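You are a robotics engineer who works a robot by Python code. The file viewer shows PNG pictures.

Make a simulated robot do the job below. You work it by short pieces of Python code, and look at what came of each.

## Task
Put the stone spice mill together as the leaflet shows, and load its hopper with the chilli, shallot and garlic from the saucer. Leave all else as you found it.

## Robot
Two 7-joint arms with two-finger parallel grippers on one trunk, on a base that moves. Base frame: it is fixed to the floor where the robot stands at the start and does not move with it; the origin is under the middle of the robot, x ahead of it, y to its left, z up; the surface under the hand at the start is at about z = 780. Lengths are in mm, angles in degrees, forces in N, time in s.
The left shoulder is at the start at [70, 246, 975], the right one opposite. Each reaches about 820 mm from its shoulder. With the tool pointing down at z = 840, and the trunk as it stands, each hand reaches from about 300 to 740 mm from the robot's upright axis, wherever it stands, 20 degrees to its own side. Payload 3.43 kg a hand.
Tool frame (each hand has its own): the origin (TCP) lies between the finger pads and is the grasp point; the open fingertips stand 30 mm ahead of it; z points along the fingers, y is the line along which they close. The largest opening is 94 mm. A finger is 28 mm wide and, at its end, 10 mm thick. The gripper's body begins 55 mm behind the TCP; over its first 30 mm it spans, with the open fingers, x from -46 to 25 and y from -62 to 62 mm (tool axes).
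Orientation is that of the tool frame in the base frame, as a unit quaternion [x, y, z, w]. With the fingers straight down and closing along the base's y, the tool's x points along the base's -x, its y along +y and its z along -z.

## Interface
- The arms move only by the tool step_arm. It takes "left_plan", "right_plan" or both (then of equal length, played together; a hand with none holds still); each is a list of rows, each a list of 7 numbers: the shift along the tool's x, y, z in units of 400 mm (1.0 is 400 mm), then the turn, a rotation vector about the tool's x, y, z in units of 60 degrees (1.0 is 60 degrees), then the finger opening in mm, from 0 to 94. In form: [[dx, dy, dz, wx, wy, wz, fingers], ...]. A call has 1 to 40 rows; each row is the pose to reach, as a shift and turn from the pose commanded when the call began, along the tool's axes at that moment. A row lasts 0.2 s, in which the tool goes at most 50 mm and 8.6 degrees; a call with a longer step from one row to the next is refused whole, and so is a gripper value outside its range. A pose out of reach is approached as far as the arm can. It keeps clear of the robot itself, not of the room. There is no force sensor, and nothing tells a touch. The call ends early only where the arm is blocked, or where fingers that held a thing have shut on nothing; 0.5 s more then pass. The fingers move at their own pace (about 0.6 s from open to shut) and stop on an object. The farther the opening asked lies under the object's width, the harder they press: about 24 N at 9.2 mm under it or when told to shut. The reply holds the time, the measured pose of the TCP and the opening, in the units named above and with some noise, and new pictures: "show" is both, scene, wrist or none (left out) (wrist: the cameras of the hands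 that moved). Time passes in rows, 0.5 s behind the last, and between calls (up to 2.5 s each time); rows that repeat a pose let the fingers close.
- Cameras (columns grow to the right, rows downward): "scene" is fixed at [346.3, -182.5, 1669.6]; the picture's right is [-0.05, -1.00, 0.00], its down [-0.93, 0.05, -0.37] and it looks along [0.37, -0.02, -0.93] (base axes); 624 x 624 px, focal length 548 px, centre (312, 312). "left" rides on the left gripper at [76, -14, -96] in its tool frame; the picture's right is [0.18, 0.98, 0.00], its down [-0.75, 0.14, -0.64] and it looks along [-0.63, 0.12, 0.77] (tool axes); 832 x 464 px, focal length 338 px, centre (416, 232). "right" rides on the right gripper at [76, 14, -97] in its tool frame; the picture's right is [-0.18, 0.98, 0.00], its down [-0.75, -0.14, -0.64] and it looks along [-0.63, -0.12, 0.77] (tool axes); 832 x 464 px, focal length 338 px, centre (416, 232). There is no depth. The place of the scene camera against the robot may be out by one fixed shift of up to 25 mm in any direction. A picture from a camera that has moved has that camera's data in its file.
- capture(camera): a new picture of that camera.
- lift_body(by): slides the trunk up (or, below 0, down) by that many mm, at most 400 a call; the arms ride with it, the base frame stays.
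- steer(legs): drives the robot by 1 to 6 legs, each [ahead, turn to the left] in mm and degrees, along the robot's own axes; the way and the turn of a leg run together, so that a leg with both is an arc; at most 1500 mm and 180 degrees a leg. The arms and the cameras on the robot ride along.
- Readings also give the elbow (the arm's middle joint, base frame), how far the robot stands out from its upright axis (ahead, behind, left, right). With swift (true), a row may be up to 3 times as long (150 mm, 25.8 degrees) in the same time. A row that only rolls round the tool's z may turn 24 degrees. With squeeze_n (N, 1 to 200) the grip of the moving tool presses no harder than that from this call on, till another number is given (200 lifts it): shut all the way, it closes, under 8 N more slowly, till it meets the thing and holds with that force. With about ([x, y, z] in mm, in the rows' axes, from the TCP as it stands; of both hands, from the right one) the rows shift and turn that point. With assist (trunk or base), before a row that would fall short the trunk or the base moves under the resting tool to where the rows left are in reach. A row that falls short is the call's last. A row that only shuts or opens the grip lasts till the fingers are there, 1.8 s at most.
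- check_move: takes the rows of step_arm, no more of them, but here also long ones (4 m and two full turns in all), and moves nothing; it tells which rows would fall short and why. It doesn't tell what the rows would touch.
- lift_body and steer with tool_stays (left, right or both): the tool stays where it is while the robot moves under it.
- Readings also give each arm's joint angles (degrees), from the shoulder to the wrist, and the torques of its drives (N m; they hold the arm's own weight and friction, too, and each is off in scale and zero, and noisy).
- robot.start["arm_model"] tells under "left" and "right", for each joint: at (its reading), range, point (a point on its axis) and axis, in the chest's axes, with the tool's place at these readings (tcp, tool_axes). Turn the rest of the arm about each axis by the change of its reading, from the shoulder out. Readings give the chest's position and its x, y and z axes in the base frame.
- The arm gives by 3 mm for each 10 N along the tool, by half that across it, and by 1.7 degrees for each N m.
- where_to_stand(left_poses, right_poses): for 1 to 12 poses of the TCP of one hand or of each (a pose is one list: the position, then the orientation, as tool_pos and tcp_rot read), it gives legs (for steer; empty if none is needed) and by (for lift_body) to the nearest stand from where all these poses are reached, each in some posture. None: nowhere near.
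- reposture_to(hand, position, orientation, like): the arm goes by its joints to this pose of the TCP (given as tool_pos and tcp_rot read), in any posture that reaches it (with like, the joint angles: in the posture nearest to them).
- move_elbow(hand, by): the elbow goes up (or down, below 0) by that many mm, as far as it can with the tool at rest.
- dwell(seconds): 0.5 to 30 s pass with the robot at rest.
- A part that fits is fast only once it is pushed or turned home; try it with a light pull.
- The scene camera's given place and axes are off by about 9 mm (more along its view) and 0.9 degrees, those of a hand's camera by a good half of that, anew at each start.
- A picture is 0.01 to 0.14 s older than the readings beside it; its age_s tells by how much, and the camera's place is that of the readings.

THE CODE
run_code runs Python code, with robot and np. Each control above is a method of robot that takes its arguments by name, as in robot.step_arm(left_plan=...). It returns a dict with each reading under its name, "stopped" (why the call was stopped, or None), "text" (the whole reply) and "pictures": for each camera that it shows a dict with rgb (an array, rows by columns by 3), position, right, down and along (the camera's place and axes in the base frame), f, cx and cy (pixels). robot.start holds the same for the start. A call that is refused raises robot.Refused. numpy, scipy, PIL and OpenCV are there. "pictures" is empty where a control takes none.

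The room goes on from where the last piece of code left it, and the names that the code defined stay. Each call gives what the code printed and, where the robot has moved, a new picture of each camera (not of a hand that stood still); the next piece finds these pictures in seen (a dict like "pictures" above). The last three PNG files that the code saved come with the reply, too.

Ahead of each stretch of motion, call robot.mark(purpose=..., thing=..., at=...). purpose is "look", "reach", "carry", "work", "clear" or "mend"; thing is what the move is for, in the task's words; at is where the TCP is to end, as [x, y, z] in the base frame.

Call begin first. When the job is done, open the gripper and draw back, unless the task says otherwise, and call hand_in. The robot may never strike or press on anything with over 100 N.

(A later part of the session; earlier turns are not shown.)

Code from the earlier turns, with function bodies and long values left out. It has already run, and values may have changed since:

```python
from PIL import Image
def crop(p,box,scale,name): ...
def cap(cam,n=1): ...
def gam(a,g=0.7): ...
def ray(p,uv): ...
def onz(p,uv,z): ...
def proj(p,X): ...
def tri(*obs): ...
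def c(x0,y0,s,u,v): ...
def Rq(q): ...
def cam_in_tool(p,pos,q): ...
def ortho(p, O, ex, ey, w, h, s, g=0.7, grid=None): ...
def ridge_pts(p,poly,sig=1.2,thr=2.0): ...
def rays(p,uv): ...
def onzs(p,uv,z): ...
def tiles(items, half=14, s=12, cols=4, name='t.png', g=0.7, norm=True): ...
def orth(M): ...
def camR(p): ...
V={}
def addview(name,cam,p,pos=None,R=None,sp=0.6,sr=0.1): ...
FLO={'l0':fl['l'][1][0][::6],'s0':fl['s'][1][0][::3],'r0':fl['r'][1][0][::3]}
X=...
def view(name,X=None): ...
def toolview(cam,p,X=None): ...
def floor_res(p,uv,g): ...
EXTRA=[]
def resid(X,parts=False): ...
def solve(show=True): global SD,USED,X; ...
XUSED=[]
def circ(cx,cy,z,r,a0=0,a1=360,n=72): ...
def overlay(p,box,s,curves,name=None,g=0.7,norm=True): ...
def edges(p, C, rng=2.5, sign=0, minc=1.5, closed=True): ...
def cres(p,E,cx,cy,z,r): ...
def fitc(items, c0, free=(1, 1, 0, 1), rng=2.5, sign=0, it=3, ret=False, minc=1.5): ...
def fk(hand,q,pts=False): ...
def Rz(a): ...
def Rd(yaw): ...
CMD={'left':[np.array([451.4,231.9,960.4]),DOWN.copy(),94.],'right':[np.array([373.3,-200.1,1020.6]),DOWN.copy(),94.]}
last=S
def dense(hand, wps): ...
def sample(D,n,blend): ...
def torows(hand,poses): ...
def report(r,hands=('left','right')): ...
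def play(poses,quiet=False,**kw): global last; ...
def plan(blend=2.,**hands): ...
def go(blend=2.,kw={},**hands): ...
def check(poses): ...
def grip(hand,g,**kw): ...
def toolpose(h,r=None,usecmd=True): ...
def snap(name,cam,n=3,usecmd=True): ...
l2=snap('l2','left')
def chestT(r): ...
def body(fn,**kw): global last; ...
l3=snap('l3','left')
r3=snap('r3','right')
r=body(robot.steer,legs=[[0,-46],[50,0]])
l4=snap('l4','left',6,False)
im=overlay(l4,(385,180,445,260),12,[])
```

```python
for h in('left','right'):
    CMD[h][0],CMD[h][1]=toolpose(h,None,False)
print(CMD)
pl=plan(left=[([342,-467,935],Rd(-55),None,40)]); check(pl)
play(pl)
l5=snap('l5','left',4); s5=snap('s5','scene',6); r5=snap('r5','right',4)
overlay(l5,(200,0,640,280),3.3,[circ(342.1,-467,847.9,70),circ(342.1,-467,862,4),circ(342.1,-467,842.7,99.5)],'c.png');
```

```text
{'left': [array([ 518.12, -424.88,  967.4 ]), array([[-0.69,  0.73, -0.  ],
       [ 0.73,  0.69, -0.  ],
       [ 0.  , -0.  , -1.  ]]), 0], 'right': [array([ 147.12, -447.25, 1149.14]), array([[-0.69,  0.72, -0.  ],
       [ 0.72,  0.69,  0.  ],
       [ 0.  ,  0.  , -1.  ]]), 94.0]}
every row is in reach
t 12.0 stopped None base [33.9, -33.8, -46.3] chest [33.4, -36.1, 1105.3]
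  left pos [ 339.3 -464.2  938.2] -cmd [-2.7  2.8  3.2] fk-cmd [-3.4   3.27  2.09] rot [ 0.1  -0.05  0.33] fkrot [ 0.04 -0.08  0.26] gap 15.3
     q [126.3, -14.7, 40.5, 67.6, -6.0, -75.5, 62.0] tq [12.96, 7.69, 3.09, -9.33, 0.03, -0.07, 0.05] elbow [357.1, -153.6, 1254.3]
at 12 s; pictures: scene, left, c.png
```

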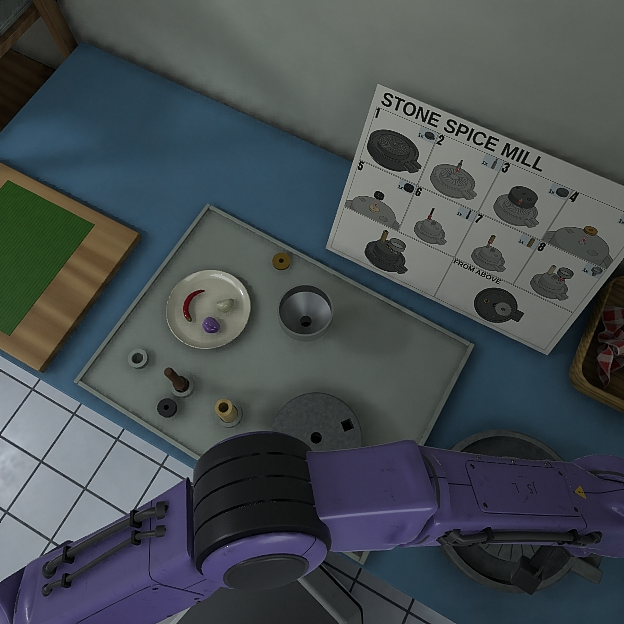

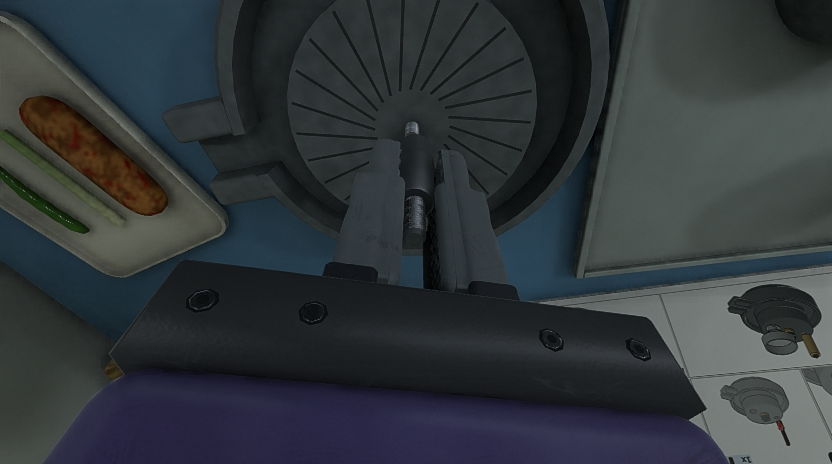

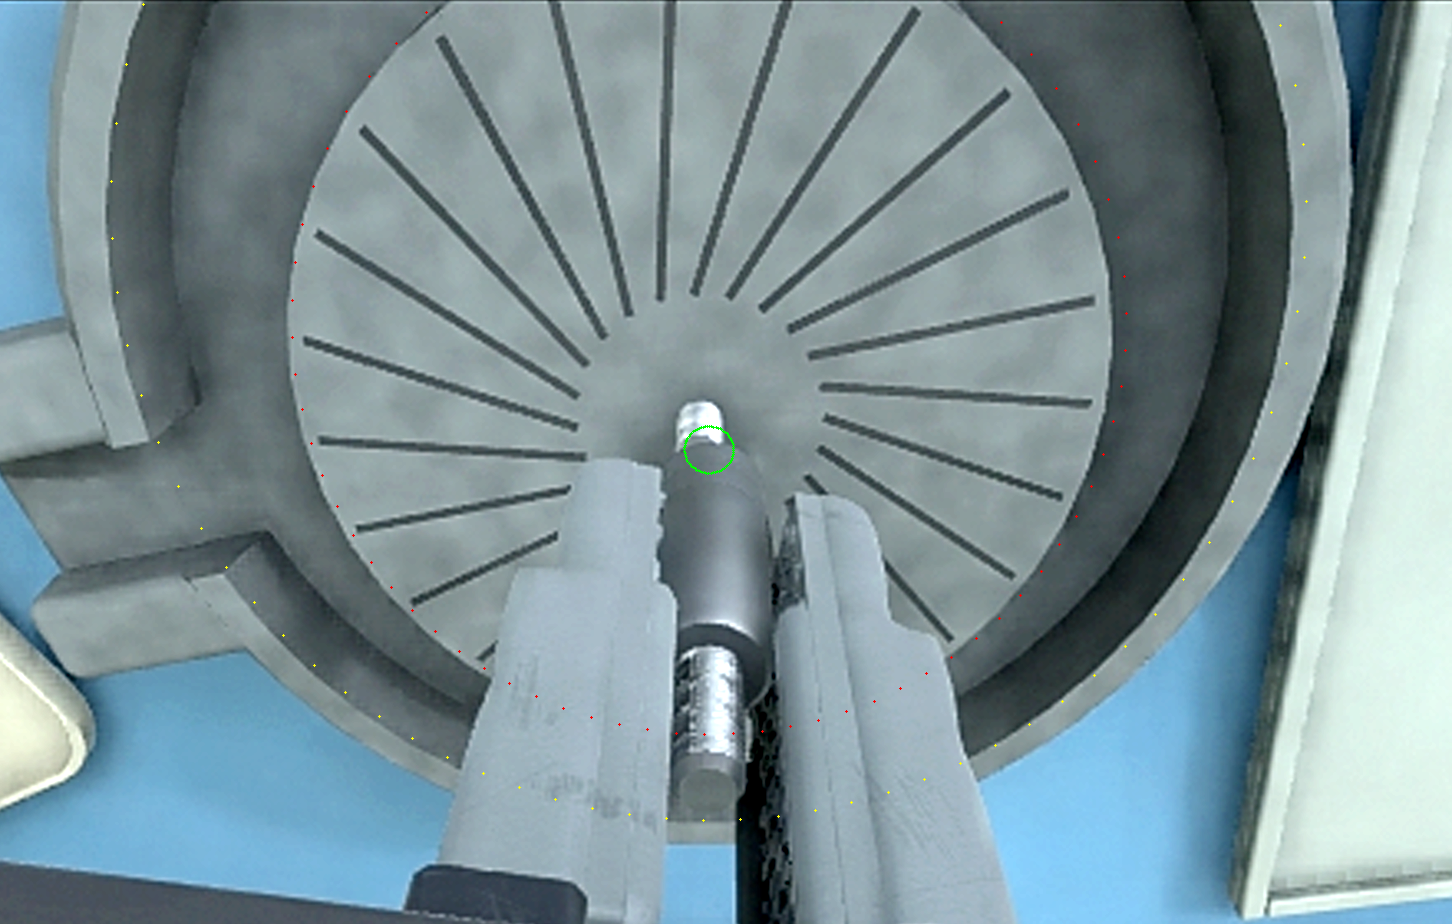

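```python
for h in('left','right'): CMD[h][0],CMD[h][1]=toolpose(h,None,False)
for n,h in(('l5','left'),('r5','right')): V[n]['pos'],V[n]['R']=toolpose(h,None,False); V[n]['sp']=0.5
for n in('l4','r4'): V[n]['sp']=2;V[n]['sr']=0.2
CIR={}  # name -> list of (view,edges); parameters X['c_'+name]=(x,y,z,r)
TIE=[]
def addc(name,vn,a0=0,a1=360,c0=None,sign=0,rng=3,n=24,minc=1.5):
    if c0 is not None and 'c_'+name not in X: X['c_'+name]=np.array(c0,float)
    p=view(vn); cc,Es=fitc([(p,a0,a1)],X['c_'+name],(1,1,0,1) if a1-a0>=170 else (1,1,0,0),rng,sign,ret=True,minc=minc)
    E=Es[0]; res=cres(p,E,*cc); E=E[abs(res)<0.5]; print(name,vn,cc,len(E),'med %.2f'%np.median(abs(res)))
    E=E[np.unique(np.linspace(0,len(E)-1,n).astype(int))]
    CIR.setdefault(name,[]); CIR[name]=[o for o in CIR[name] if o[0]!=vn]+[(vn,E)]
    if vn not in XUSED: XUSED.append(vn)
def cextra(X,vw):
    out=[cres(vw[vn],E,*X['c_'+k])/0.7 for k,o in CIR.items() for vn,E in o]
    out+=[(X[a][:2]-X[b][:2])/0.1 for a,b in TIE]
    return np.concatenate(out)
EXTRA[:]=[cextra]
addc('bed','s4',c0=[342.1,-467,847.9,70],sign=-1); addc('bed','r0',-60,180,sign=-1); addc('bed','r3',-130,150,sign=-1)
addc('bed','l5',-215,100,sign=-1,rng=5); addc('bed','r5',40,300,sign=-1)
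addc('rim','s4',-100,210,c0=[342.1,-467,842.7,99.5],sign=1); addc('rim','r0',-40,140,sign=1); addc('rim','l5',-30,200,sign=1,rng=5); addc('rim','r5',20,210,sign=1); addc('rim','r3',-90,130,sign=1)
addc('ring','l1',80,280,c0=[611.4,83.7,798.6,9.9],sign=1); addc('ring','l3',sign=1); addc('ring','s5',sign=1,rng=2); addc('ring','r3',sign=1,rng=2)
addc('wash','l1',c0=[775.1,-160.8,792,4.3],sign=1); 
for v in('l2','l3','l0'): addc('wash',v,sign=1,rng=2.5)
addc('wash','s5',sign=1,rng=1.5)
addc('hole','r0',c0=[458.6,-200.7,828.2,8.3],sign=1); addc('hole','r3',sign=1); addc('hole','s5',sign=1,rng=2)
addc('stone','r0',-90,80,c0=[458.6,-200.7,828.2,70],sign=1); addc('stone','s5',-80,90,sign=1,rng=2); addc('stone','r3',-90,80,sign=1)
TIE[:]=[('c_bed','c_rim'),('c_hole','c_stone')]
FLO['l2']=ridge_pts(l2,[(655,3),(828,3),(828,290),(815,290)])[0][::8]
FLO['l3']=ridge_pts(l3,[(570,3),(828,3),(828,320),(750,320)])[0][::10]
FLO['r3']=ridge_pts(r3,[(500,3),(828,3),(828,170)],thr=1.0)[0][::5]
solve()
```

```text
bed s4 [ 341.99 -467.05  847.9    69.89] 60 med 0.10
bed r0 [ 342.22 -467.17  847.9    69.9 ] 57 med 0.10
bed r3 [ 341.53 -467.08  847.9    69.99] 57 med 0.10
bed l5 [ 341.22 -468.2   847.9    69.73] 43 med 0.11
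bed r5 [ 340.36 -468.16  847.9    69.97] 59 med 0.10
rim s4 [ 342.02 -467.15  842.7    99.65] 60 med 0.09
rim r0 [ 342.32 -467.26  842.7    99.46] 55 med 0.09
rim l5 [ 341.16 -468.23  842.7    99.69] 26 med 0.10
rim r5 [ 340.44 -468.17  842.7    99.28] 57 med 0.09
rim r3 [ 341.5  -467.15  842.7    99.51] 55 med 0.10
ring l1 [611.42  83.65 798.6    9.88] 58 med 0.10
ring l3 [611.23  82.92 798.6    8.92] 48 med 0.09
ring s5 [610.92  83.28 798.6    9.13] 60 med 0.10
ring r3 [608.81  82.55 798.6    8.86] 55 med 0.12
wash l1 [ 775.32 -160.77  792.      4.4 ] 60 med 0.09
wash l2 [ 777.63 -163.29  792.      4.45] 60 med 0.08
wash l3 [ 775.37 -161.16  792.      4.34] 60 med 0.09
wash l0 [ 775.34 -160.91  792.      4.25] 60 med 0.09
wash s5 [ 774.76 -160.89  792.      4.21] 60 med 0.10
hole r0 [ 460.63 -201.09  828.2     8.33] 60 med 0.10
hole r3 [ 458.9  -200.8   828.2     8.12] 60 med 0.09
hole s5 [ 459.15 -200.77  828.2     8.48] 60 med 0.10
stone r0 [ 458.81 -200.9   828.2    69.89] 56 med 0.10
stone s5 [ 458.35 -200.61  828.2    70.2 ] 50 med 0.08
stone r3 [ 456.88 -200.73  828.2    70.42] 54 med 0.10
he_left [-2.95  0.89 -1.95  0.03  0.23 -0.06] +- [0.39 0.15 0.79 0.04 0.05 0.06] 
he_right [ 0.48  0.26  5.34 -0.01  0.16  0.39] +- [0.4  0.17 0.77 0.05 0.06 0.06] 
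he_scene [ 3.02 -9.32  1.87  0.36  1.11 -0.74] +- [0.78 0.58 1.71 0.03 0.04 0.05] 
fs [-0.    0.04  0.18] +- [0.08 0.12 0.17] 
grid [-32.3  159.76 -16.59   7.81] +- [0.05 0.12 0.79 0.58] 
fing [13.56 47.23 29.64] +- [0.15 0.2  0.68] 
bolt [ 23.79 -62.99  21.41  39.05] +- [0.39 0.75 0.19 0.33] 
v_r0 [-0.14 -0.   -0.24  0.02  0.01 -0.03] +- [0.32 0.32 0.36 0.05 0.06 0.06] rms 0.24
v_l0 [ 0.17 -0.25  0.26 -0.04 -0.11  0.  ] +- [0.4  0.4  0.33 0.04 0.05 0.04] rms 0.56
p_cap [525.75  32.63 802.3 ] +- [0.47 0.33 0.8 ] rms 0.31
p_washer [ 775.01 -161.13  792.42] +- [0.69 0.59 0.86] rms 0.08
p_spin_top [611.22  83.38 852.11] +- [0.75 0.38 1.36] rms 0.54
p_peg_top [559.64   9.17 888.77] +- [0.92 0.91 1.14] rms 0.15
p_traycorner [580.4  188.61 790.09] +- [0.77 0.71 1.22] rms 0.73
p_sq [ 475.2  -249.81  829.36] +- [0.76 0.43 1.48] rms 0.05
p_stub [ 340.67 -468.46  861.5 ] +- [0.7  1.73 2.01] rms 0.30
p_shallot [660.52 -38.06 797.87] +- [1.28 1.07 1.51] rms 0.16
v_l1 [ 0.02 -0.21  0.19  0.02  0.1   0.02] +- [0.28 0.29 0.28 0.04 0.05 0.04] rms 0.59
c_bed [ 341.61 -468.1   847.37   70.09] +- [0.49 0.46 0.99 0.12] 
c_rim [ 341.58 -468.09  842.51   99.88] +- [0.5  0.46 0.99 0.17] 
c_ring [610.85  83.36 798.42   9.24] +- [0.51 0.32 1.03 0.08] 
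c_wash [ 774.89 -160.98  792.63    4.36] +- [0.59 0.49 0.8  0.07] 
c_hole [ 458.45 -201.04  831.36    8.24] +- [0.54 0.3  1.14 0.1 ] 
c_stone [ 458.45 -201.04  827.94   70.2 ] +- [0.54 0.3  1.07 0.31] 
v_l2 [-0.21  0.03 -0.6   0.03  0.08  0.03] +- [0.34 0.33 0.3  0.04 0.05 0.04] rms 0.81
v_l3 [-0.26  0.42  0.45 -0.01 -0.01 -0.03] +- [0.32 0.32 0.35 0.04 0.05 0.04] rms 0.42
v_r5 [ 0.12  0.24  0.17  0.04 -0.03  0.02] +- [0.43 0.44 0.46 0.07 0.07 0.08] rms 0.37
v_r3 [ 0.02 -0.17  0.48  0.   -0.07 -0.06] +- [0.37 0.36 0.42 0.05 0.06 0.06] rms 0.54
v_l5 [ 0.27  0.11 -0.04 -0.01 -0.03  0.  ] +- [0.37 0.38 0.39 0.08 0.08 0.08] rms 0.28
{'prior': 0.77, 'tcleft': 0.7, 'bleft': 0.24, 'tcright': 1.03, 'bright': 0.28, 'fl0': 0.5, 'fs0': 0.09, 'fr0': 0.2, 'fl1': 0.58, 'fl2': 0.58, 'fl3': 1.71, 'fr3': 0.44, 'x0': 0.33}
at 12 s; pictures: none, as the robot has not moved
```

```python
del CIR['ring'],X['c_ring']; del FLO['l3']; solve(False)
l2=view('l2'); print('spin before grip in tool',l2['tR'].T@(X['p_spin_top']-l2['tpos']), 'tool z at grip',l2['tpos'])
tv=toolview('left',V['l3']['p'])
print('top face',fitc([(tv,0,360)],[-0.5,0,-11.5,2.8],rng=2.5))
for z in(54,55):print('bottom',fitc([(tv,-30,100)],[-0.3,0,z,7.8],rng=2.5),fitc([(tv,-30,100)],[-0.3,0,z,8],(1,1,0,0),rng=2.5))
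print('shoulder',fitc([(tv,-30,60)],[-0.3,0,9,7.5],(1,1,0,0),rng=3))
l5=view('l5'); print('stub in tool',l5['tR'].T@(np.r_[X['c_bed'][:2],861.5]-l5['tpos']),l5['tpos']-CMD['left'][0],X['c_bed'])
a=overlay(tv,(380,120,450,260),8,[circ(0,0,-11.5,2.8),circ(0,0,54.5,8),circ(0,0,9,8),circ(0,0,9,4)])
b=overlay(view('r5'),(500,110,640,250),8,[circ(*X['c_bed'][:2],861.5,4),circ(*l5['tpos'][:2],l5['tpos'][2]-54.5,8)])
Image.fromarray(np.hstack([a,b])).save('a.png')
```

```text
spin before grip in tool [  0.07  -0.4  -11.35] tool z at grip [611.29  83.98 840.51]
top face (array([ -1.36,   0.39, -11.5 ,   3.06]), 0.12, [56])
bottom (array([-0.14,  0.16, 54.  ,  7.82]), 0.09, [57]) (array([-0.34,  0.11, 54.  ,  8.  ]), 0.1, [59])
bottom (array([-0.62,  0.25, 55.  ,  7.86]), 0.09, [57]) (array([-0.77,  0.21, 55.  ,  8.  ]), 0.1, [58])
shoulder (array([-1.62,  0.16,  9.  ,  7.5 ]), 0.12, [58])
stub in tool [-4.87 -0.65 76.07] [ 0.25  0.11 -0.08] [ 341.61 -468.12  847.37   70.1 ]
at 12 s; pictures: a.png
```

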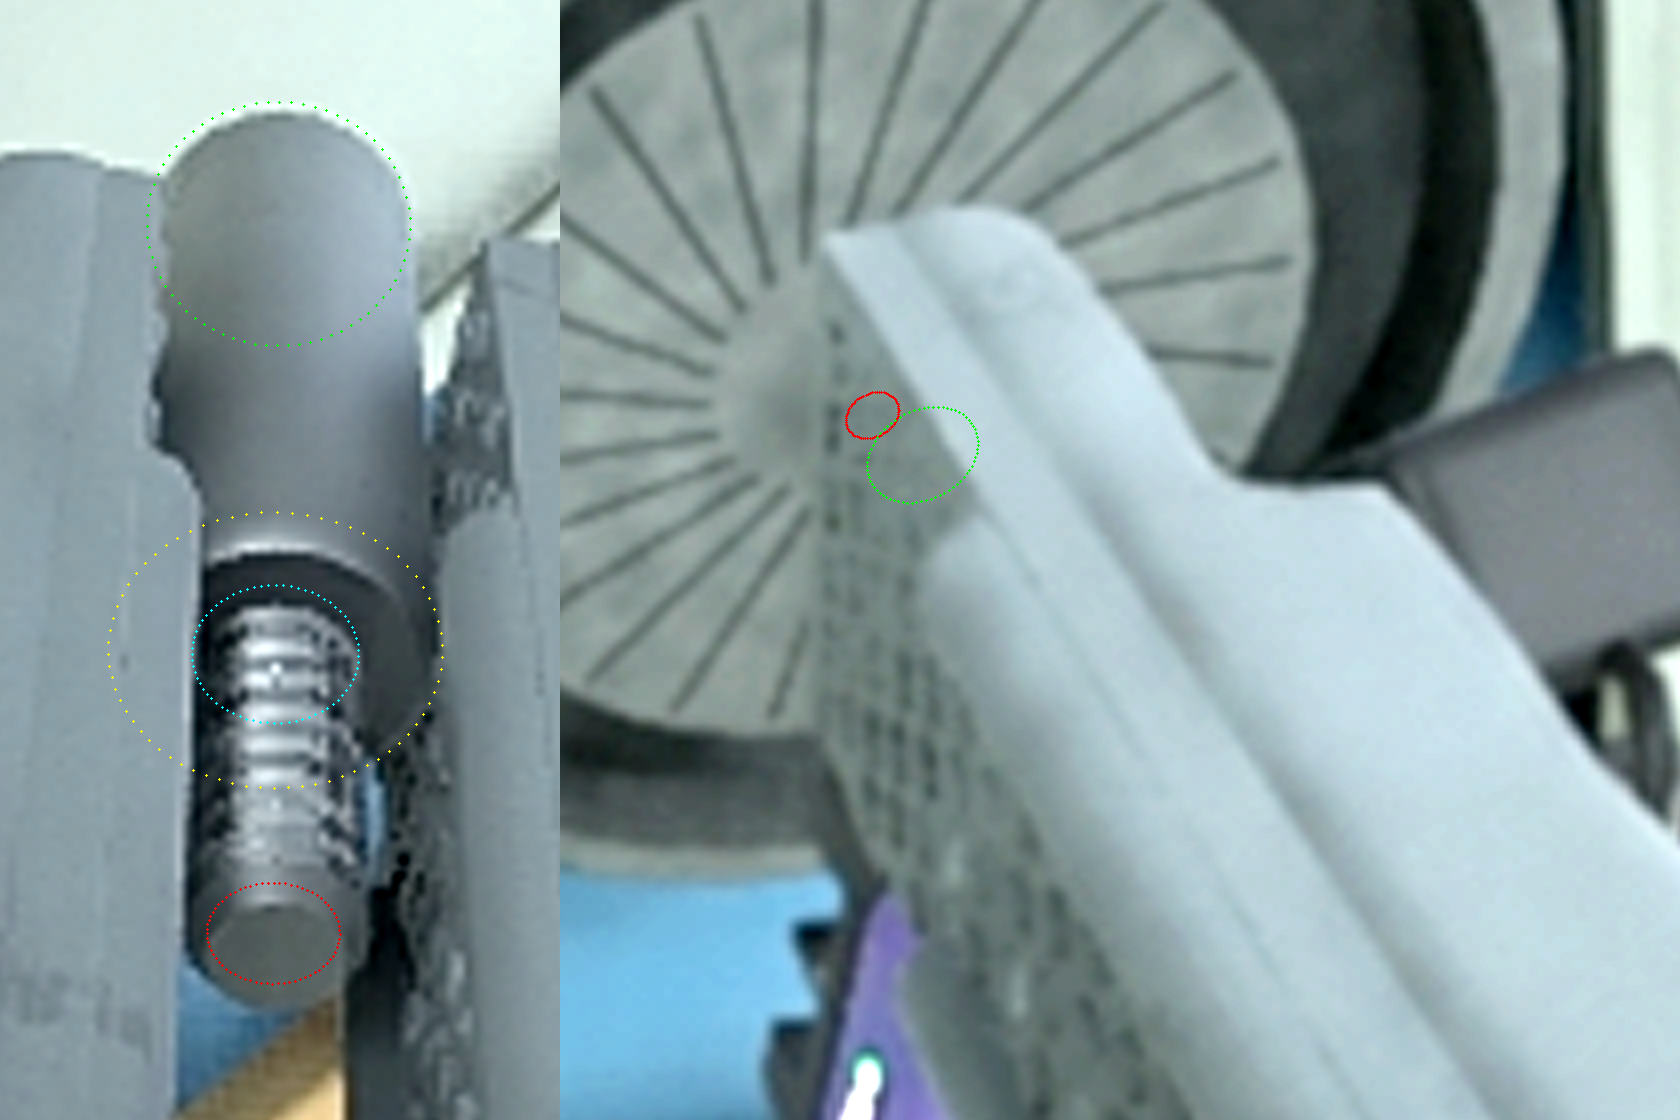

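```python
MC=X['c_bed'][:2].copy(); BED=X['c_bed'][2]
off=l5['tpos']-CMD['left'][0]
tgt=np.r_[MC,861.5+3]-Rd(-55)@[0,0.15,53.5]-off
go(left=[(tgt+[0,0,8],Rd(-55),None,12),(tgt,None,None,8)])
def millin(vn,arcs=((-215,100),),z=None):
    p=view(vn); cc,med,n=fitc([(p,*a) for a in arcs],[*MC,BED,X['c_bed'][3]],(1,1,1,0),rng=4,sign=-1)
    print(vn,'bed seen at',cc,med,n,'in tool',p['tR'].T@(cc[:3]-p['tpos'])); return cc
l6=snap('l6','left'); millin('l6',((-200,-90),(-20,80)))
overlay(l6,(340,80,490,260),6,[circ(*MC,BED,4),circ(*MC,861.5,4),circ(*MC,BED,8)],'c.png');
```

```text
t 13.4 stopped None base [33.9, -33.8, -46.3] chest [33.4, -36.1, 1105.3]
  left pos [ 341.8 -469.7  917.6] -cmd [ 0.57 -1.39 -0.48] fk-cmd [-0.8  -0.64 -0.5 ] rot [ 0.15 -0.21 -0.18] fkrot [ 0.01 -0.11 -0.28] gap 15.3
     q [123.5, -15.9, 39.3, 65.7, -7.0, -74.0, 60.7] tq [13.12, 6.5, 3.08, -10.03, 0.18, -0.04, 0.03] elbow [356.9, -161.0, 1235.3]
l6 bed seen at [ 341.86 -468.32  847.31   70.1 ] 0.1 [54, 51] in tool [ 0.18  0.82 70.45]
at 13 s; pictures: scene, left, c.png
```

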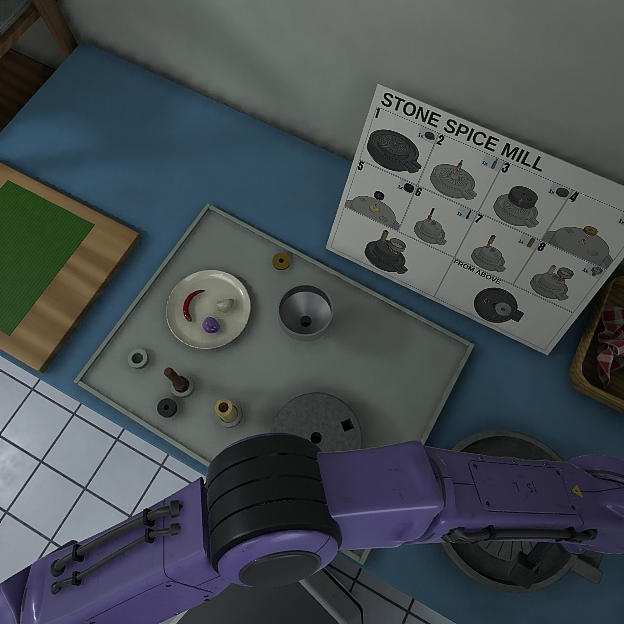

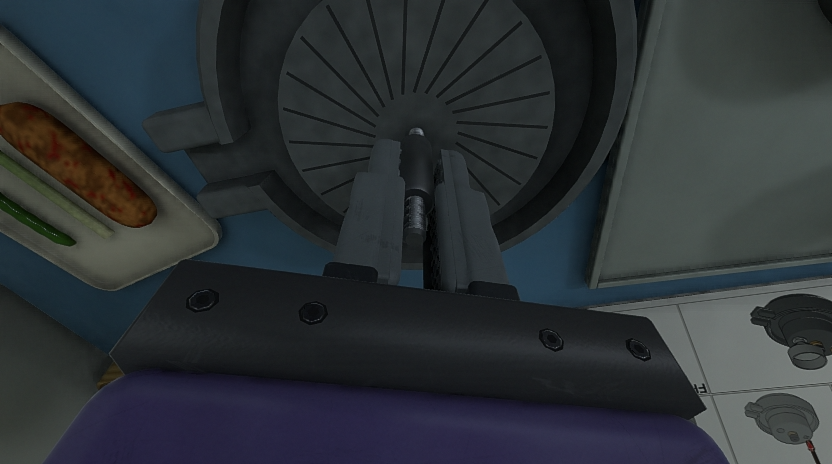

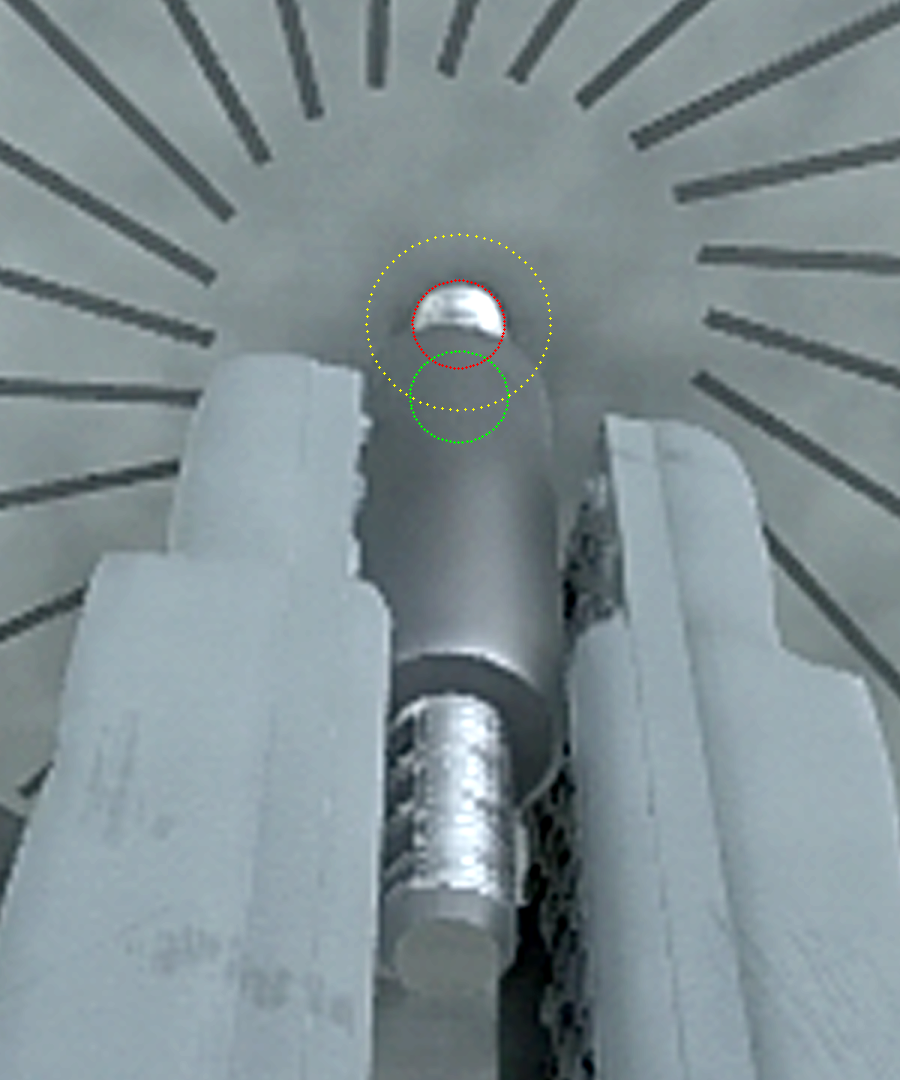

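```python
robot.mark(purpose='work',thing='spindle of the spice mill',at=[341.6,-468.1,900.9])
p0=CMD['left'][0]+CMD['left'][1]@[0.15,0.65,0]
go(left=[(p0-[0,0,1.5],None,None,3,1),(p0-[0,0,17.5],None,None,5)],blend=1.5)
def spinstate(vn):
    tv=toolview('left',V[vn]['p']); print('top face',fitc([(tv,0,360)],[-0.2,0.2,-12.5,3.0],rng=4)); return tv
l7=snap('l7','left',3,False); millin('l7',((-200,-90),(-20,80))); spinstate('l7')
overlay(l7,(340,80,490,260),6,[circ(*MC,BED,8)],'c.png');
```

```text
t 14.8 stopped None base [33.9, -33.8, -46.3] chest [32.5, -35.0, 1105.7]
  left pos [ 341.9 -467.7  907.4] -cmd [0.22 0.12 6.82] fk-cmd [-0.21 -0.61  6.6 ] rot [-0.05 -0.1  -0.18] fkrot [-0.05 -0.05 -0.15] gap 15.3
     q [120.7, -14.5, 41.3, 65.4, -11.4, -73.9, 62.5] tq [8.97, 5.43, 1.67, -6.36, -0.25, 0.16, -0.04] elbow [367.4, -161.0, 1224.0]
l7 bed seen at [ 342.15 -468.24  847.74   70.1 ] 0.1 [55, 51] in tool [-0.32  0.25 59.54]
top face (array([ -0.87,   0.38, -12.5 ,   3.38]), 0.39, [53])
at 15 s; pictures: scene, left, c.png
```

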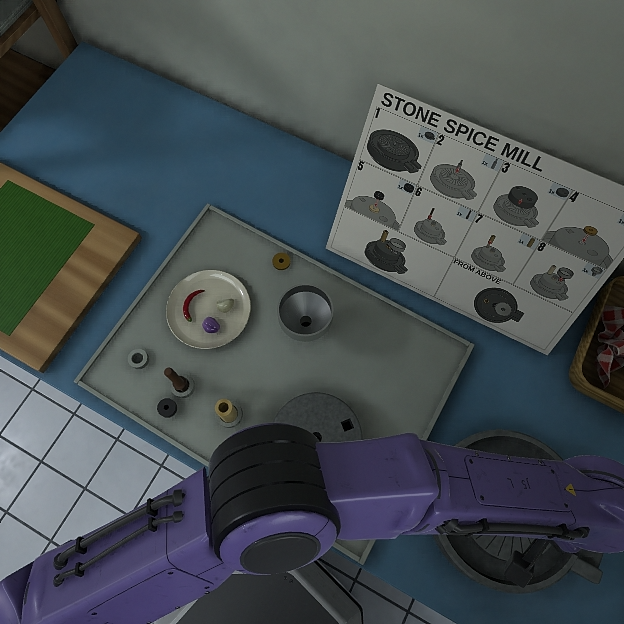

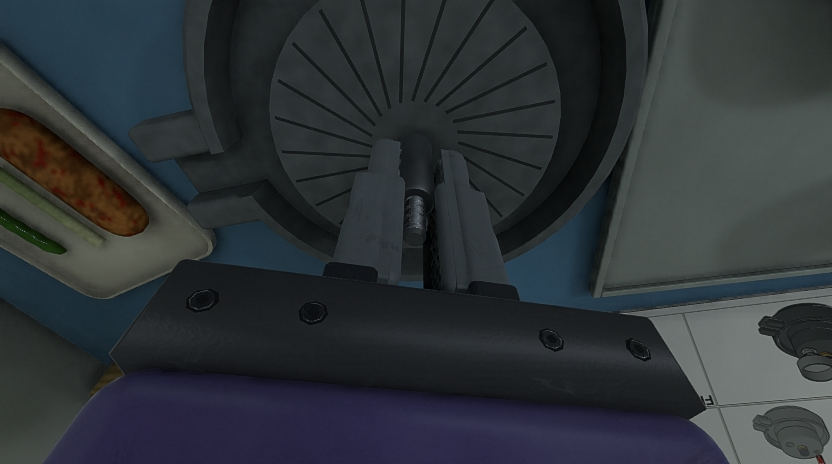

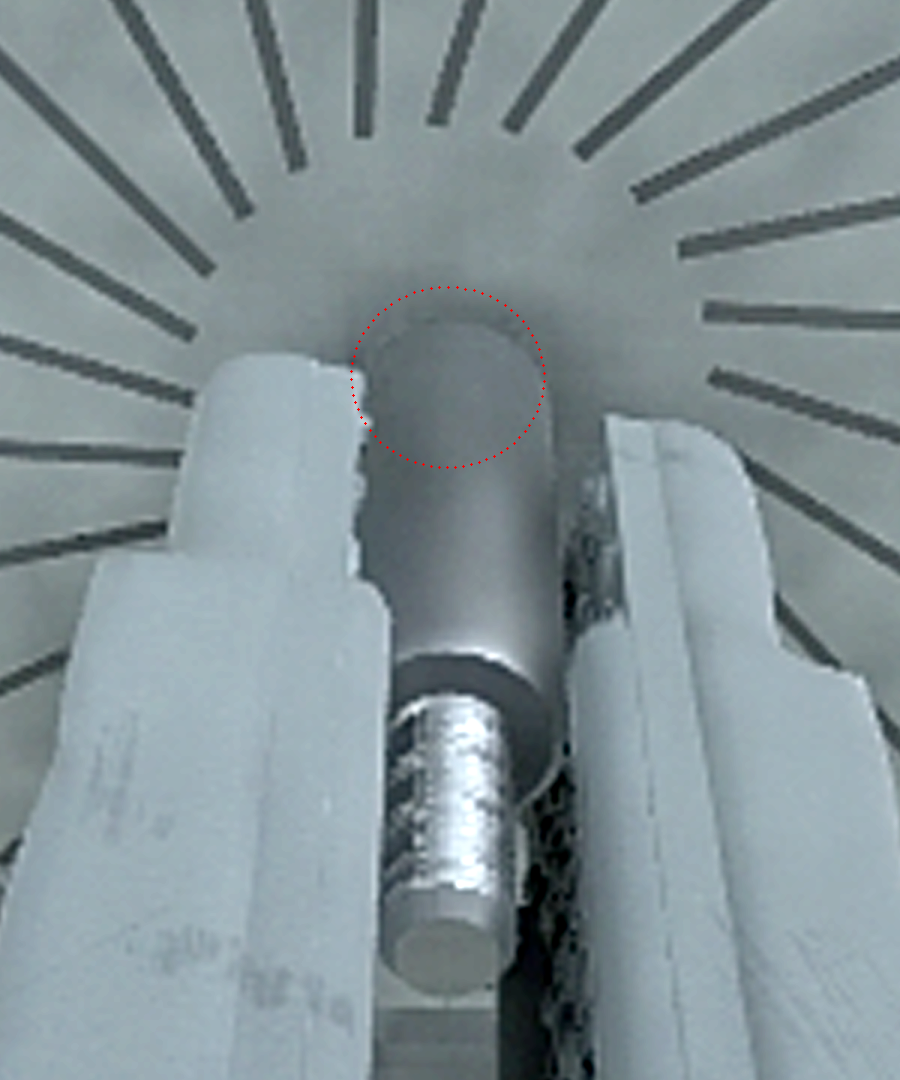

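```python
go(left=[(CMD['left'][0]-[0,0,5],None,None,3)],blend=1.2)
l8=snap('l8','left',3,False); millin('l8',((-200,-90),(-20,80))); spinstate('l8')
Image.fromarray(np.hstack([overlay(view(v),(370,110,460,260),7,[circ(*MC,BED,8)]) for v in('l7','l8')])).save('c.png')
```

```text
t 15.8 stopped None base [33.9, -33.8, -46.3] chest [33.6, -33.8, 1106.0]
  left pos [ 342.2 -468.4  905.4] -cmd [ 0.52 -0.58  9.82] fk-cmd [ 1.52 -0.26 10.04] rot [-0.46 -0.15 -0.18] fkrot [-0.5  -0.12 -0.08] gap 15.8
     q [120.6, -14.5, 41.1, 65.6, -11.8, -73.0, 62.3] tq [6.74, 2.43, 0.54, -3.99, -0.2, 0.16, 0.02] elbow [364.4, -161.9, 1226.0]
l8 bed seen at [ 342.98 -468.29  848.63   70.1 ] 0.1 [55, 51] in tool [ 0.27  0.36 56.88]
top face (array([ -1.45,   0.21, -12.5 ,   4.18]), 0.3, [53])
at 16 s; pictures: scene, c.png
```

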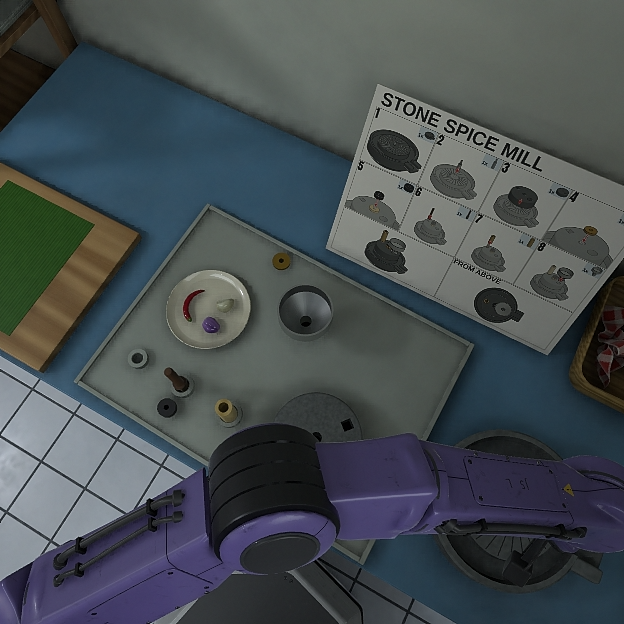

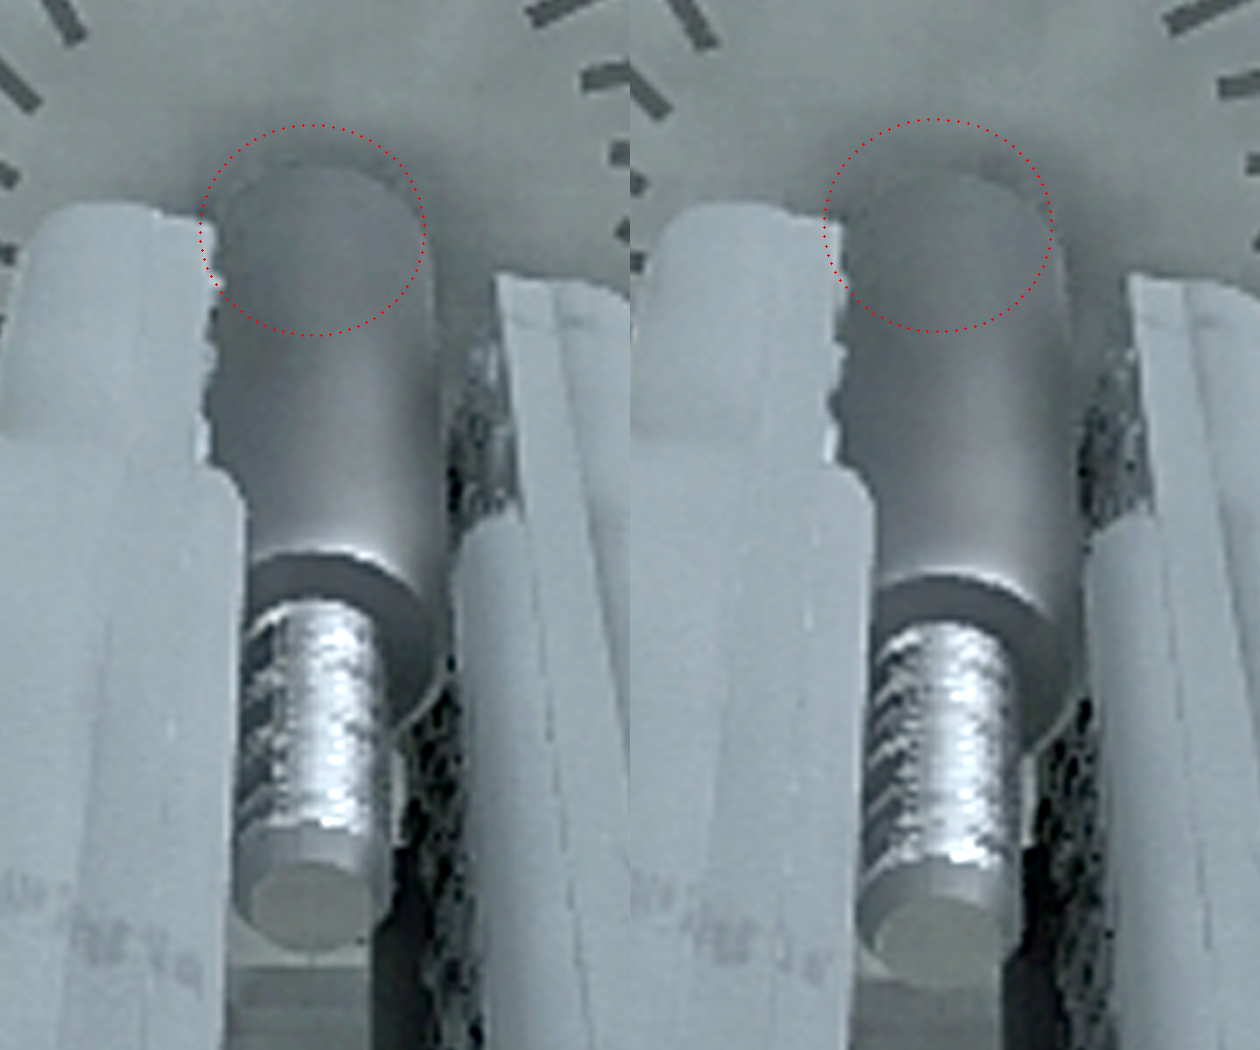

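```python
def yaw_of(R): return np.degrees(np.arctan2(-R[1,0],-R[0,0]))
def twist(h,deg,dz=0,step=20,gap=None):
    # clockwise from above for deg>0
    p,R,g=CMD[h]; g=g if gap is None else gap; sg=np.sign(deg); a=[7.]; n=int(np.ceil((abs(deg)-14)/step)); a+=list(np.linspace(7,abs(deg)-7,n+1)[1:])+[abs(deg)]
    return {h:[(p+[0,0,dz],R@Rz(sg*x),g) for x in a]}
def bedarcs(vn):
    y=yaw_of(view(vn)['tR'])+55; return ((-200+y,-90+y),(-20+y,80+y))
pl=twist('left',180,dz=4); check(pl); r=play(pl); print([l for l in r['text'].split('\n') if 'allow' in l])
l9=snap('l9','left',3,False); millin('l9',bedarcs('l9'))
Image.fromarray(np.hstack([overlay(view(v),(370,110,460,260),7,[circ(*MC,BED,8)]) for v in('l8','l9')])).save('c.png')
```

```text
every row is in reach
t 18.6 stopped None base [33.9, -33.8, -46.3] chest [33.7, -35.2, 1106.1]
  left pos [ 341.  -467.5  903.9] -cmd [-0.68  0.32  4.32] fk-cmd [-0.54  0.73  4.73] rot [-0.1   0.05 -0.18] fkrot [-0.07  0.14 -0.1 ] gap 15.7
     q [99.4, -1.0, 74.4, 66.0, -45.8, -95.4, -95.4] tq [11.75, 2.8, 4.92, -5.36, -0.75, -0.04, -0.01] elbow [435.4, -148.1, 1145.6]
["left joints allow a turn about the tool's z of: [90.0, -220.0]"]
l9 bed seen at [ 340.73 -467.35  847.85   70.1 ] 0.1 [55, 50] in tool [-0.16  0.18 56.26]
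at 19 s; pictures: scene, left, c.png
```

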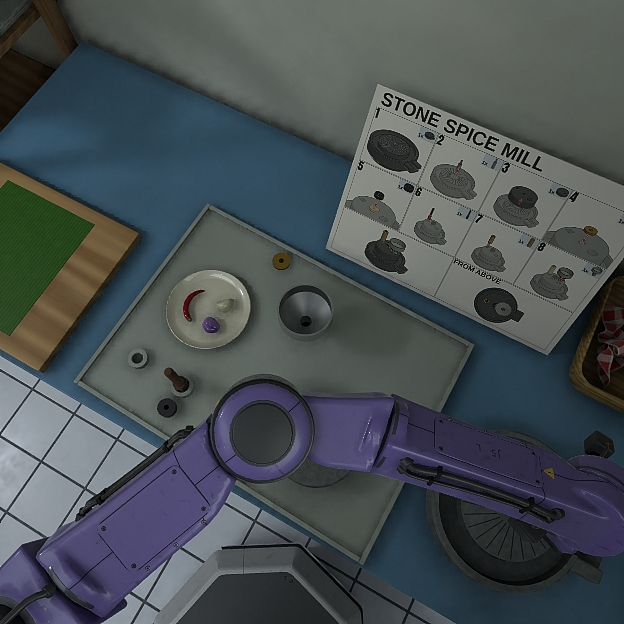

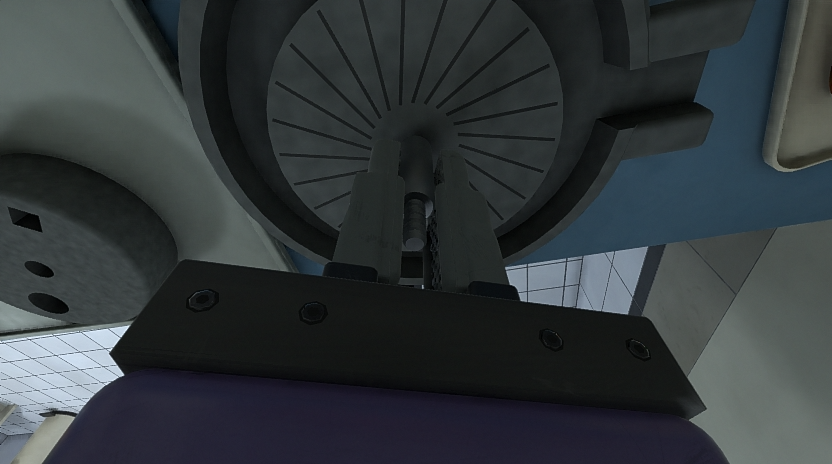

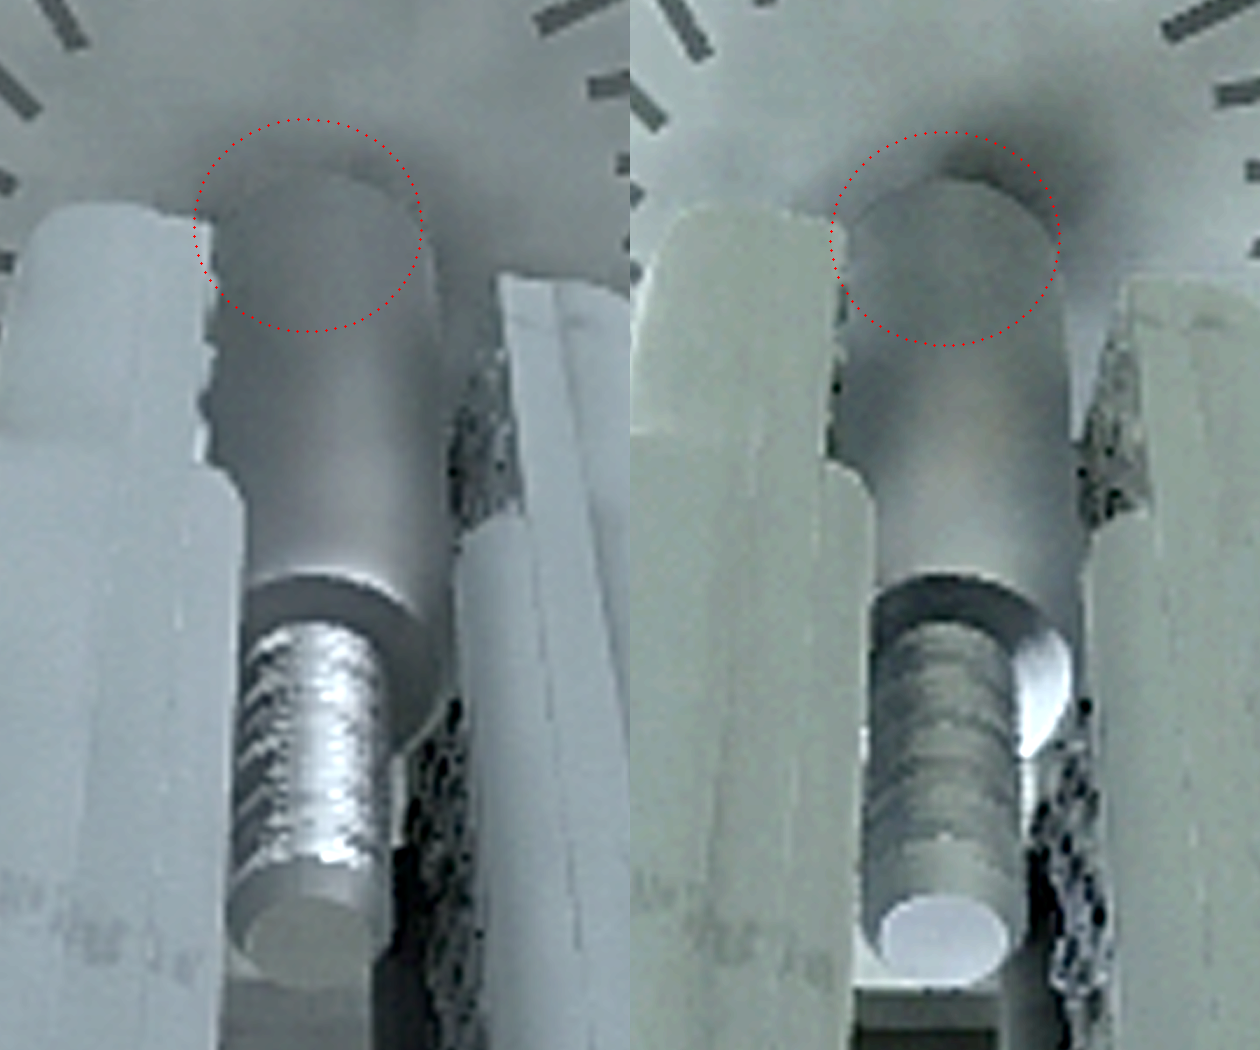

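```python
pl=twist('left',80,dz=0); check(pl); r=play(pl); print([l for l in r['text'].split('\n') if 'allow' in l])
l10=snap('l10','left',3,False)
def spin_gap(vn,z0=-14.5):
    p=view(vn); cc,med,n=fitc([(p,*a) for a in bedarcs(vn)],[*MC,BED,X['c_bed'][3]],(1,1,1,0),rng=4,sign=-1)
    best=None
    for dz in(-1,0,1):
        t=fitc([(p,0,360)],[cc[0],cc[1],p['tpos'][2]-z0+dz,2.9],(1,1,0,0),rng=1.8,minc=0.8)
        if best is None or t[1]<best[1]: best=t
    uv=proj(p,best[0][:3]); o,d=ray(p,uv); k=((cc[:2]-o[:2])@d[:2])/(d[:2]@d[:2]); top=o+k*d
    print(vn,'bed',cc,'tool z',p['tpos'][2].round(2),'top above bed %.2f'%(top[2]-cc[2]),'fit',best[1],uv)
    return overlay(p,(385,190,445,260),6,[circ(*best[0])])
Image.fromarray(np.hstack([spin_gap('l7',-12.5),spin_gap('l8'),spin_gap('l9'),spin_gap('l10')])).save('c.png')
```

```text
every row is in reach
t 20.4 stopped None base [33.9, -33.8, -46.3] chest [33.9, -34.8, 1105.7]
  left pos [ 342.5 -468.   904.1] -cmd [ 0.82 -0.18  4.52] fk-cmd [0.72 0.38 4.61] rot [ 0.11  0.04 -0.23] fkrot [-0.02  0.04 -0.23] gap 15.7
     q [90.4, 0.3, 87.2, 65.6, -54.7, -106.2, -169.7] tq [11.82, -0.12, 5.67, -2.95, -0.65, 0.19, -0.04] elbow [439.3, -147.0, 1106.4]
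["left joints allow a turn about the tool's z of: [10.0, -300.0]"]
l7 bed [ 342.15 -468.25  847.74   70.1 ] tool z 907.29 top above bed 71.99 fit 0.28 [414.39 239.71]
l8 bed [ 342.97 -468.29  848.62   70.1 ] tool z 905.51 top above bed 72.03 fit 0.2 [414.16 244.79]
l9 bed [ 340.73 -467.35  847.85   70.1 ] tool z 904.1 top above bed 71.43 fit 0.2 [415.03 244.55]
l10 bed [ 342.38 -467.37  848.14   70.1 ] tool z 904.14 top above bed 71.13 fit 0.31 [414.64 244.53]
at 20 s; pictures: scene, left, c.png
```

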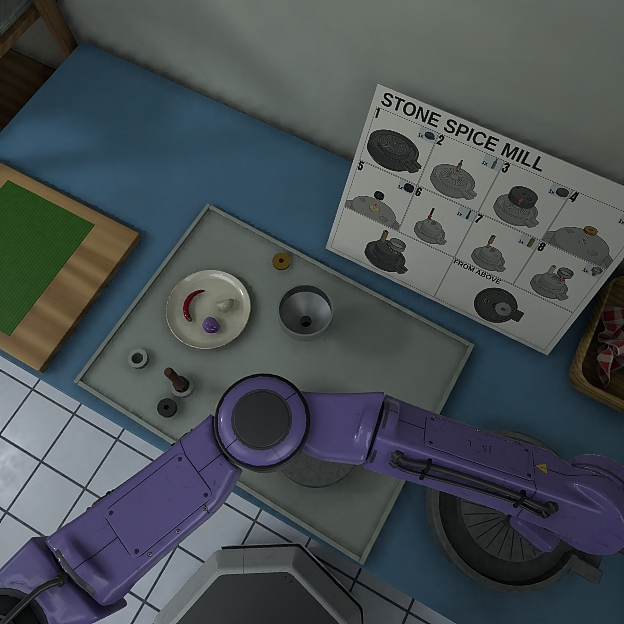

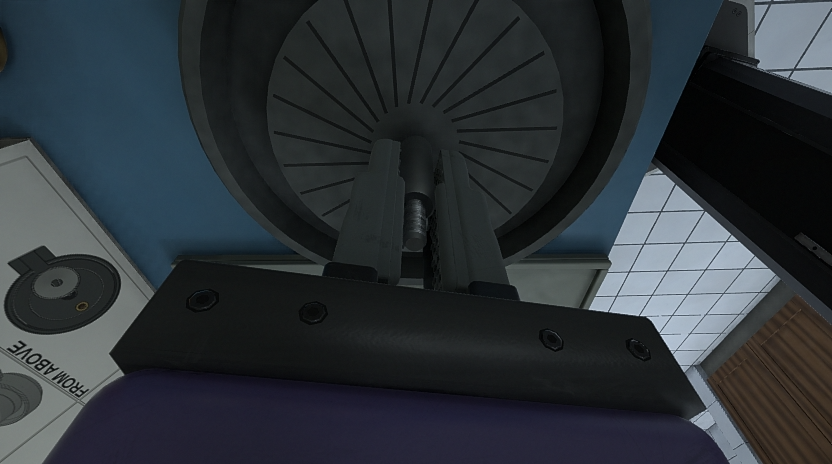

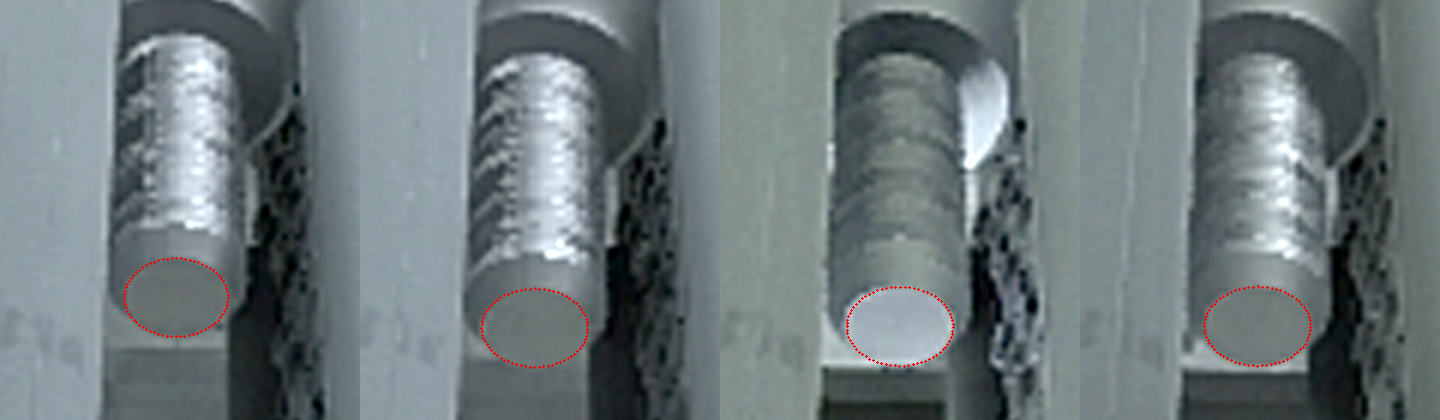

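```python
def rawplay(h,steps,quiet=False,**kw):
    # steps: (dz along tool, roll deg, gap) from the pose commanded now
    global last
    r=robot.step_arm(**{h+'_plan':[[0,0,float(dz)/400,0,0,float(a)/60,float(g)] for dz,a,g in steps]},**kw)
    p,R,_=CMD[h]; dz,a,g=steps[-1]; CMD[h]=[p+R[:,2]*dz,R@Rz(a),g]; last=r
    if not quiet: report(r,[h])
    if r['stopped']: print(r['text']); raise RuntimeError('stopped')
    return r
def ramp(a0,a1,step=23.8):
    n=int(np.ceil((abs(a1-a0)-2*14)/step)); sg=np.sign(a1-a0)
    return list(np.linspace(a0+14*sg,a1-14*sg,n+1))+[a1]
def stroke(h,back,fwd,gopen,dz=0):
    st=[(dz,0,gopen)]+[(dz,a,gopen) for a in ramp(0,-back)]+[(dz,-back,0)]+[(dz,a,0) for a in ramp(-back,-back+fwd)]
    return st
st=stroke('left',290,290,28,dz=-3.5)
print(robot.check_move(left_plan=[[0,0,dz/400,0,0,float(a)/60,g] for dz,a,g in st])['text'],len(st))
r=rawplay('left',st)
snap('l11','left',3,False); Image.fromarray(spin_gap('l11')).save('c.png')
```

```text
every row is in reach 30
t 27.7 stopped None base [33.9, -33.8, -46.3] chest [34.2, -35.6, 1105.6]
  left pos [ 342.3 -467.7  901.8] -cmd [ 0.62  0.12 -1.28] fk-cmd [ 1.32  0.93 -1.57] rot [ 0.11  0.04 -0.23] fkrot [ 0.05  0.05 -0.3 ] gap 15.9
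     q [87.1, 0.6, 91.5, 66.0, -57.7, -109.8, -167.9] tq [15.95, 1.28, 8.41, -2.51, -1.26, -0.07, -0.02] elbow [442.8, -146.4, 1093.2]
l11 bed [ 342.42 -467.06  847.85   70.1 ] tool z 901.65 top above bed 70.05 fit 0.35 [414.62 246.45]
at 28 s; pictures: scene, c.png
```

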